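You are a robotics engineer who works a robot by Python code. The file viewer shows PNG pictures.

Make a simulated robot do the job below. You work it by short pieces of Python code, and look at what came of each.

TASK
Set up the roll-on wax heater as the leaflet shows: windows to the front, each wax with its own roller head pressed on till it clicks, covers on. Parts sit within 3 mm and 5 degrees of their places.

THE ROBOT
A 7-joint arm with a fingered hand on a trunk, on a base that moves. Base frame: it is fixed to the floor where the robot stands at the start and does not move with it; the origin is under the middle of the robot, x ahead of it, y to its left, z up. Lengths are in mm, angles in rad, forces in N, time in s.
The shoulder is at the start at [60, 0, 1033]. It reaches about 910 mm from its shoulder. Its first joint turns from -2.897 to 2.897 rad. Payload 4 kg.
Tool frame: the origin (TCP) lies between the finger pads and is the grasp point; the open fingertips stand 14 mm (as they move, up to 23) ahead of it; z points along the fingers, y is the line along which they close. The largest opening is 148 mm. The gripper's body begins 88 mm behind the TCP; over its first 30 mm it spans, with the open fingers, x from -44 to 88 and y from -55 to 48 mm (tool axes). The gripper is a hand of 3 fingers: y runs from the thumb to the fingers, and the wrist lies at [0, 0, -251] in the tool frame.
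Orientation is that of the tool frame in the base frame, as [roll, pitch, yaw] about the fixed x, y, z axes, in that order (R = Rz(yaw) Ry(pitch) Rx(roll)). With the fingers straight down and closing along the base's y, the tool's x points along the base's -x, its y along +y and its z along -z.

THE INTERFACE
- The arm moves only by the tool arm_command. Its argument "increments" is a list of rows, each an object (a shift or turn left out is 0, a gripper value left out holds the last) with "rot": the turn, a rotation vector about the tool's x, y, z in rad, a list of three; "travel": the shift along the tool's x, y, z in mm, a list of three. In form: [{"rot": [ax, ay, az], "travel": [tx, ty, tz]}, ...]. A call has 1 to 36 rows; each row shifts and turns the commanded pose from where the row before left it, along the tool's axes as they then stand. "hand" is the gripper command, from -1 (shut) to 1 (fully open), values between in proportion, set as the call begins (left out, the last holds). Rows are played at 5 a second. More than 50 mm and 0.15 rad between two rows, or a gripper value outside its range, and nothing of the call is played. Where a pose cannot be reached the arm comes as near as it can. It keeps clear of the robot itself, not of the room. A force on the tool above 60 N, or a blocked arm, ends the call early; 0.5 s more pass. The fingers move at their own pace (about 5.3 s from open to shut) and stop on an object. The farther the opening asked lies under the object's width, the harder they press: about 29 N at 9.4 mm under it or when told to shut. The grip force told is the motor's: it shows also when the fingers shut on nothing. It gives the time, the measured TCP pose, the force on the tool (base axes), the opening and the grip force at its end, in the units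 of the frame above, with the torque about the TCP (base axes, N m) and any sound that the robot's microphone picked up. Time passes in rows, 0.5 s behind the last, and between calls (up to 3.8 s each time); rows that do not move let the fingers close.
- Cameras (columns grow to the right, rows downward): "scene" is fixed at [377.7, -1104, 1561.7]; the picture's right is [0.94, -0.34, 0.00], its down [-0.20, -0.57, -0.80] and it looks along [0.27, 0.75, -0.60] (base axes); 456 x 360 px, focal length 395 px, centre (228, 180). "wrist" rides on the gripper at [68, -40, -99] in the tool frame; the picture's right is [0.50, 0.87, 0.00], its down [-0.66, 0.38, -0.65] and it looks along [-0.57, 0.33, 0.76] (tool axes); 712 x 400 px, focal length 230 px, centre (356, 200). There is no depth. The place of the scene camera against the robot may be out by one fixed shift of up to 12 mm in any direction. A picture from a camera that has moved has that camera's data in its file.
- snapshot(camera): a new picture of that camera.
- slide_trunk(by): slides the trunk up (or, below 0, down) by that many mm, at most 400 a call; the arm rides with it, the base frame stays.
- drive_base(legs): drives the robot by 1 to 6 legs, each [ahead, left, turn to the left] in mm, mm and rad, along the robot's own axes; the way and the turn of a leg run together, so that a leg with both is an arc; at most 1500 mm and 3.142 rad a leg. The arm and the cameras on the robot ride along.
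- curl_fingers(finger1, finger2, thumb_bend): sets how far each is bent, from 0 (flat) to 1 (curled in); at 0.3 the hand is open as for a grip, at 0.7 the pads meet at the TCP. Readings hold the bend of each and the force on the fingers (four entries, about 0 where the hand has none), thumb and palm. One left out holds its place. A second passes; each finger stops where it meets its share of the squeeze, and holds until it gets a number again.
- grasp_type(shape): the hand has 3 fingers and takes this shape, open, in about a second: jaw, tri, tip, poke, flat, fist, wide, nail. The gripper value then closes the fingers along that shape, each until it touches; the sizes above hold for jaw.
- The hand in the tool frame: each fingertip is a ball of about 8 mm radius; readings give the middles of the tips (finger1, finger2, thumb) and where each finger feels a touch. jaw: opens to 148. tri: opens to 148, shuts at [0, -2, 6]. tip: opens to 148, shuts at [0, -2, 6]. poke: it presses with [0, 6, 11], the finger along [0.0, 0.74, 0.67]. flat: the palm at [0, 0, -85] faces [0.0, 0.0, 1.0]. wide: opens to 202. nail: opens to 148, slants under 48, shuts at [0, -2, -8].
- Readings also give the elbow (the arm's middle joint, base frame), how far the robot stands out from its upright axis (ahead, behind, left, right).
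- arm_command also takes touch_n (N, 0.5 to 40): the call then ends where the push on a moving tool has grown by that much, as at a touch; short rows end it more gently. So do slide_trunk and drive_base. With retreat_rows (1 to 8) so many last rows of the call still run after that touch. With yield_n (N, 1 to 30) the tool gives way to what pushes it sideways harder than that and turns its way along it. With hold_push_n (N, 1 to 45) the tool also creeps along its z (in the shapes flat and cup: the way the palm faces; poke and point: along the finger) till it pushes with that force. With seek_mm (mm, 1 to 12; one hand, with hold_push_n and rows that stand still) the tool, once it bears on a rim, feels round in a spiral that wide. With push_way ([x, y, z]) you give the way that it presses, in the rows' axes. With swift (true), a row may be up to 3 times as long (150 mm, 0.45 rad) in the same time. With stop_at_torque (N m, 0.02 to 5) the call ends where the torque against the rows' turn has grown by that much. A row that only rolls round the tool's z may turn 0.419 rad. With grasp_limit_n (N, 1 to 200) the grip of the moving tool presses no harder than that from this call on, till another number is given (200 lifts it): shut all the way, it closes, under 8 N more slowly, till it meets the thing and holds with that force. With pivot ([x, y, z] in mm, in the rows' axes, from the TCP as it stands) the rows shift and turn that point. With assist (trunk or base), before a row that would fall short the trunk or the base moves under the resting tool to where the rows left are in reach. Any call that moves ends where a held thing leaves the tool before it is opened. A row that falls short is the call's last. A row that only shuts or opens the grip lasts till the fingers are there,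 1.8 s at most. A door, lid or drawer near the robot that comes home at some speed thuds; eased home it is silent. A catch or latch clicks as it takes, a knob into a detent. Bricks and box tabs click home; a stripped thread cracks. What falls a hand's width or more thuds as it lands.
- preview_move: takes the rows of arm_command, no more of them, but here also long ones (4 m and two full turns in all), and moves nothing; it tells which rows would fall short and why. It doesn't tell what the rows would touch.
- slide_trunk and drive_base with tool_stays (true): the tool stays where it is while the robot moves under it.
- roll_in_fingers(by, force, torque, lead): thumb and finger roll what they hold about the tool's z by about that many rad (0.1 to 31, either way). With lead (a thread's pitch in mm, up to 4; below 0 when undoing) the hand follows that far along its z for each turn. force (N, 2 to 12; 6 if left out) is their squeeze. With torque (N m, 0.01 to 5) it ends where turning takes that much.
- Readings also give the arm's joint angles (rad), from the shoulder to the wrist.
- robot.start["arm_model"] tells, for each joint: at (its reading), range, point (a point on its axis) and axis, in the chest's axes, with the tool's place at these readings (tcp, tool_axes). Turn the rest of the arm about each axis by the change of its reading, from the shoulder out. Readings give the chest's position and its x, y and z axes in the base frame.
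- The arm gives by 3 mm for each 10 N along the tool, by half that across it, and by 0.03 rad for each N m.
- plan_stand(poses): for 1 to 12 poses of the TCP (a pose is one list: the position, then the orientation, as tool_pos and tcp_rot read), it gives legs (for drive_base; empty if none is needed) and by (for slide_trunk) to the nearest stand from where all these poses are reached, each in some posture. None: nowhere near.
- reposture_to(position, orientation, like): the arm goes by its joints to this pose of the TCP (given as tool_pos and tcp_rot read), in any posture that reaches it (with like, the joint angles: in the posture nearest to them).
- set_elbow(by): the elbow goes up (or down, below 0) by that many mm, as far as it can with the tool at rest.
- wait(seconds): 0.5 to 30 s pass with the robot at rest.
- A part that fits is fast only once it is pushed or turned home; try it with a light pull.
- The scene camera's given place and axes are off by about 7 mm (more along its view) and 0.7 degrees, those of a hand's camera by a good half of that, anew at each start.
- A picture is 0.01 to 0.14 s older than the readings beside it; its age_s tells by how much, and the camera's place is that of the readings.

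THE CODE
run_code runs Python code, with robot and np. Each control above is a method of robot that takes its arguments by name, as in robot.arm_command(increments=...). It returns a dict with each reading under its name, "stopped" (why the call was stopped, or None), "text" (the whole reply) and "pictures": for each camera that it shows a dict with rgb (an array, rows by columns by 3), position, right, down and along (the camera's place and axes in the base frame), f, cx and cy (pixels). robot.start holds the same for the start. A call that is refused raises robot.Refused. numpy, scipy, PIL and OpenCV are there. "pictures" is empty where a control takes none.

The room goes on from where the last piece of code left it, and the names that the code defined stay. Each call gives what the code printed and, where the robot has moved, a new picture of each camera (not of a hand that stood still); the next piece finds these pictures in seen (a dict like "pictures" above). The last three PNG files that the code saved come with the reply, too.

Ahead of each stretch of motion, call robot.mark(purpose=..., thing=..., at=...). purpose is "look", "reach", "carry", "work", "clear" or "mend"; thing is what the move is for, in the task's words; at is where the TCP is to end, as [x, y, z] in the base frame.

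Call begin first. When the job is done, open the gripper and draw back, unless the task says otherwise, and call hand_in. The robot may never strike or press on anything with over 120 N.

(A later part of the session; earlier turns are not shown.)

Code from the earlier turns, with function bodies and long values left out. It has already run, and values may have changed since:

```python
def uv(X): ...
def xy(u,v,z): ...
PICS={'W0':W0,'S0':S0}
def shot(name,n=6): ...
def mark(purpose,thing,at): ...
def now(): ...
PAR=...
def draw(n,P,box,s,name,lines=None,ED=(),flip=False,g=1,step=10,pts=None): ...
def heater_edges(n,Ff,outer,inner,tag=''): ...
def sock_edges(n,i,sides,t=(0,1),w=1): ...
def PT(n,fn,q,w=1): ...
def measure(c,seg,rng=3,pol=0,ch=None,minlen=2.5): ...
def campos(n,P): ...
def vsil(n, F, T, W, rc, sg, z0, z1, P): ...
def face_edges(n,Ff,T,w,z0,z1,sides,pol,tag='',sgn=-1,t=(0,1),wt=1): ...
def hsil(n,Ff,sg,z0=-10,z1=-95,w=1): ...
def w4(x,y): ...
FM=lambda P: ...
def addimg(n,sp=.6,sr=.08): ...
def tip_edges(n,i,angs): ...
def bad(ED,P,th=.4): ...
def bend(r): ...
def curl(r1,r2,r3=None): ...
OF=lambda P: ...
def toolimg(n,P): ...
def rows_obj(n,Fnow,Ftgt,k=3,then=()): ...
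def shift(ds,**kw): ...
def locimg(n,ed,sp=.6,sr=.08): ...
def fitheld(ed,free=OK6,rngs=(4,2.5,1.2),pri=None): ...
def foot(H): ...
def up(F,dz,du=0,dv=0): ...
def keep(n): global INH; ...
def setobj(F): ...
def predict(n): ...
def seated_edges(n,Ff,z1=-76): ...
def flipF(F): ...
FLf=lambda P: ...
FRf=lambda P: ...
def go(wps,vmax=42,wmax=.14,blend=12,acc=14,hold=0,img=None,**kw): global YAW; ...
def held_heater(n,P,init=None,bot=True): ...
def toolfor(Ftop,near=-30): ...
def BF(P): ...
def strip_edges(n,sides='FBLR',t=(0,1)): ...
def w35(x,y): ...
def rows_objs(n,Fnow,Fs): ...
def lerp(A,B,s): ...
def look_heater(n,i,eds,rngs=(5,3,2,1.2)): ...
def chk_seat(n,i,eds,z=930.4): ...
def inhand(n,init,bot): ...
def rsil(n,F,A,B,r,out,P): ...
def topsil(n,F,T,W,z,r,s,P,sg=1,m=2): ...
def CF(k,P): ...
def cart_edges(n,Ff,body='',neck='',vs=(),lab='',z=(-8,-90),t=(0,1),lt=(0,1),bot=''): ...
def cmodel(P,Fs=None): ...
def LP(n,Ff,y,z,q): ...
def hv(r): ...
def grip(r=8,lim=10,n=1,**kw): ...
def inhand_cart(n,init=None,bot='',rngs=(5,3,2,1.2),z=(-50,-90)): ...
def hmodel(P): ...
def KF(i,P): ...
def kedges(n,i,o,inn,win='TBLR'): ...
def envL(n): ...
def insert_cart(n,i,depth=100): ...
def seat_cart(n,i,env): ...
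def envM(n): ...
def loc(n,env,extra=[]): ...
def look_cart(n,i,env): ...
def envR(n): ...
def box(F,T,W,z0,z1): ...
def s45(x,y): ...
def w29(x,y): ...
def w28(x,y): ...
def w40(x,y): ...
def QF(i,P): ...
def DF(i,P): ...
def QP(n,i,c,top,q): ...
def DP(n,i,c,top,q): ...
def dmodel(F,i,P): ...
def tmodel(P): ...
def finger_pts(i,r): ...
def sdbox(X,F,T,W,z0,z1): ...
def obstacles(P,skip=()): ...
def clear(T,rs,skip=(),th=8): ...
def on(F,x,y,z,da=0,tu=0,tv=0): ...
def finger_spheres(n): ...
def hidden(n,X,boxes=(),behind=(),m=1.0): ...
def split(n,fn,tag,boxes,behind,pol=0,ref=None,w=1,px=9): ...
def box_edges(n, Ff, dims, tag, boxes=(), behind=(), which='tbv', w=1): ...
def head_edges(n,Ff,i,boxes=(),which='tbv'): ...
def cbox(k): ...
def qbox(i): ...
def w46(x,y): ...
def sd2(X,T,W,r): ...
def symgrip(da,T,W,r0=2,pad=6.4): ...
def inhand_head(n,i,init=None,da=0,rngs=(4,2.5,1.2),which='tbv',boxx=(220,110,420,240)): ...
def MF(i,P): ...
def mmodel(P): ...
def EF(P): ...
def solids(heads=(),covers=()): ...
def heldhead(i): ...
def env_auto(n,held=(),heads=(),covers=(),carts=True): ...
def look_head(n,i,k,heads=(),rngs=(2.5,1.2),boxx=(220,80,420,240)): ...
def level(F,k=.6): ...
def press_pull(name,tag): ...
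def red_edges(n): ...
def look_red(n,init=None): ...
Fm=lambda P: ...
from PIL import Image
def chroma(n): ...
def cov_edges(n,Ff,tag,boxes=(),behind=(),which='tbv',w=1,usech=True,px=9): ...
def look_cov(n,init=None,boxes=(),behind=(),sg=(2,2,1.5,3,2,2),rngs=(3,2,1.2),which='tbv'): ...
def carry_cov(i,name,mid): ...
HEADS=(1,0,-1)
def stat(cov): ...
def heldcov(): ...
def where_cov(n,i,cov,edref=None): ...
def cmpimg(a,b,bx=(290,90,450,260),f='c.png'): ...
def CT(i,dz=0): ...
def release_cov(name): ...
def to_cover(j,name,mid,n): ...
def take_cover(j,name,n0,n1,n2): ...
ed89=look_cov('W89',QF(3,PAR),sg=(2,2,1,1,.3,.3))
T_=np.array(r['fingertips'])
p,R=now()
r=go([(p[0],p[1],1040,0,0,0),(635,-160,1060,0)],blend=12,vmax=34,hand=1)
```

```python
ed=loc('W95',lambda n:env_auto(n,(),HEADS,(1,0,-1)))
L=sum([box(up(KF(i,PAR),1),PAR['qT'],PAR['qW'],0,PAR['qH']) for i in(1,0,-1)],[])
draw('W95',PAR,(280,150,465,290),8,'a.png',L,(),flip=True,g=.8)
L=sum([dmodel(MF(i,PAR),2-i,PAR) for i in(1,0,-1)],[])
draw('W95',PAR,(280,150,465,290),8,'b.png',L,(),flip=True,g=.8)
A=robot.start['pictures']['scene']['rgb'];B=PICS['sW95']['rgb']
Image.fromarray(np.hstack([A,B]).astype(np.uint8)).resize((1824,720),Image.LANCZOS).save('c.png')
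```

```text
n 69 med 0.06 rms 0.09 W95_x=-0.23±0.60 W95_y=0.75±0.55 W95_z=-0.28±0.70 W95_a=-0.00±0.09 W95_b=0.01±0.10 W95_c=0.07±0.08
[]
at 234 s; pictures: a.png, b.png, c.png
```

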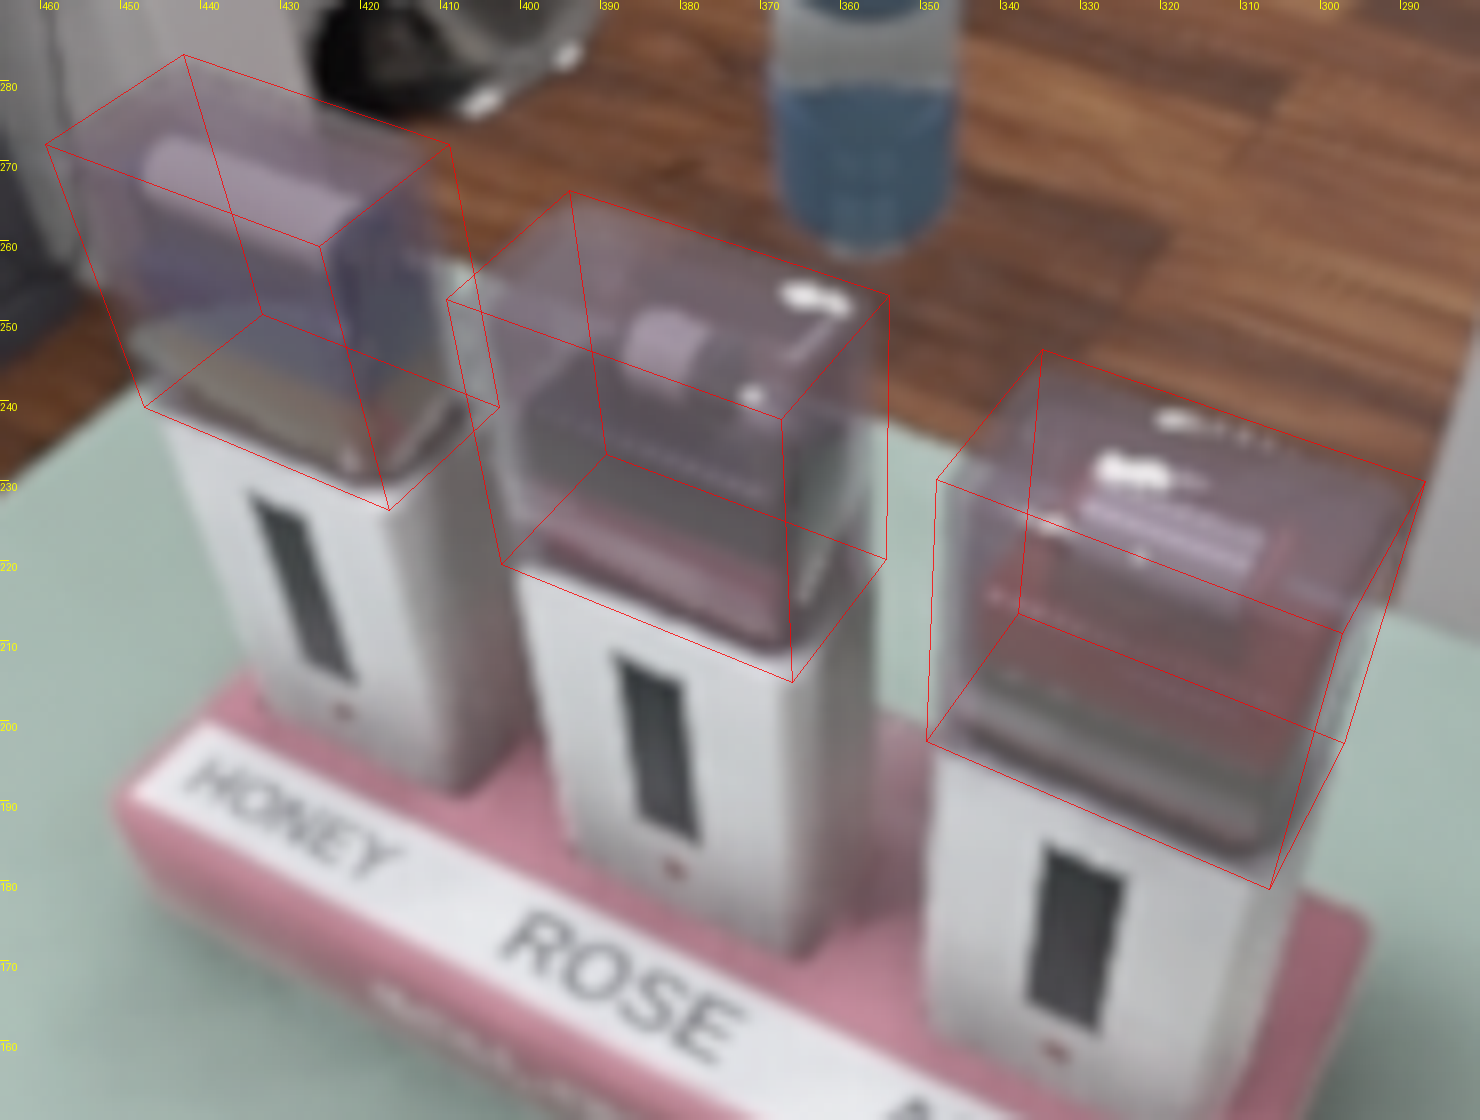

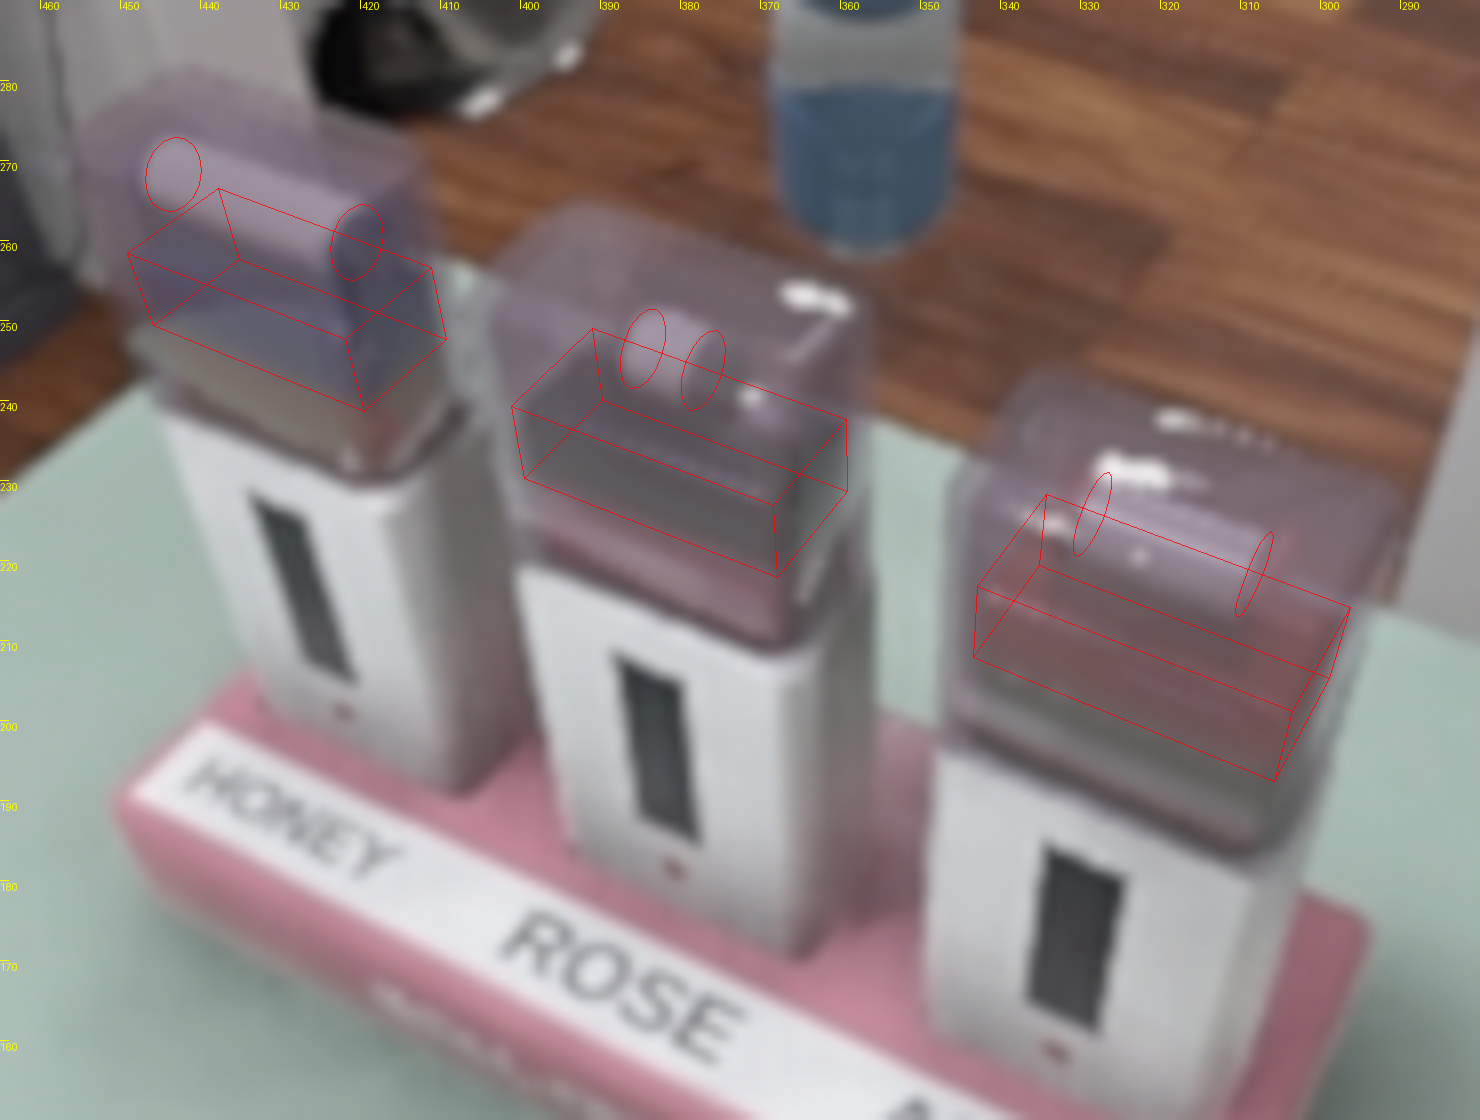

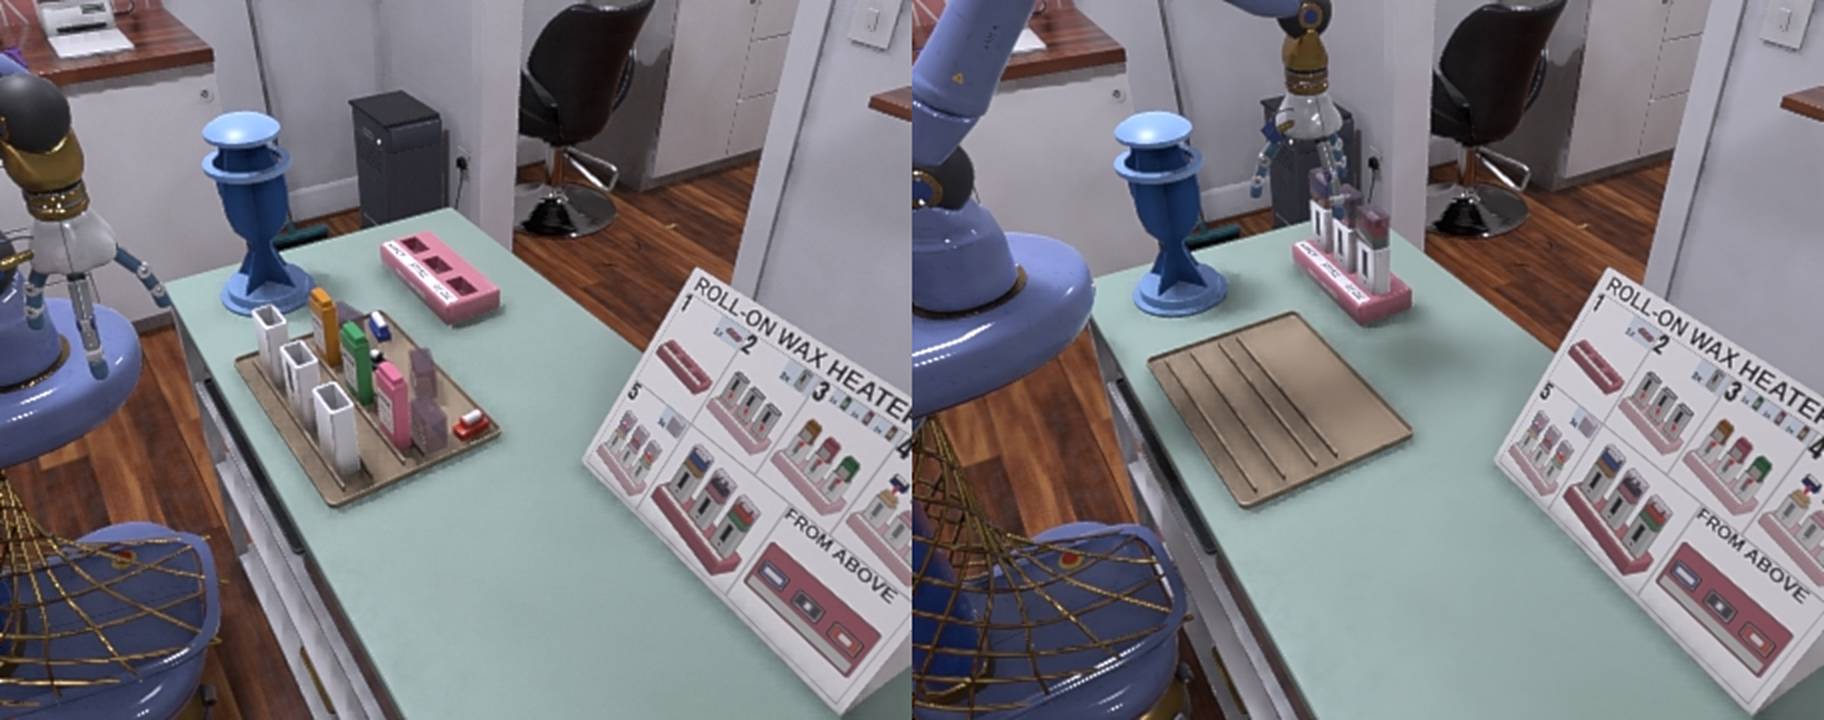

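Request:
hand_in()

```text
Handed in.
```

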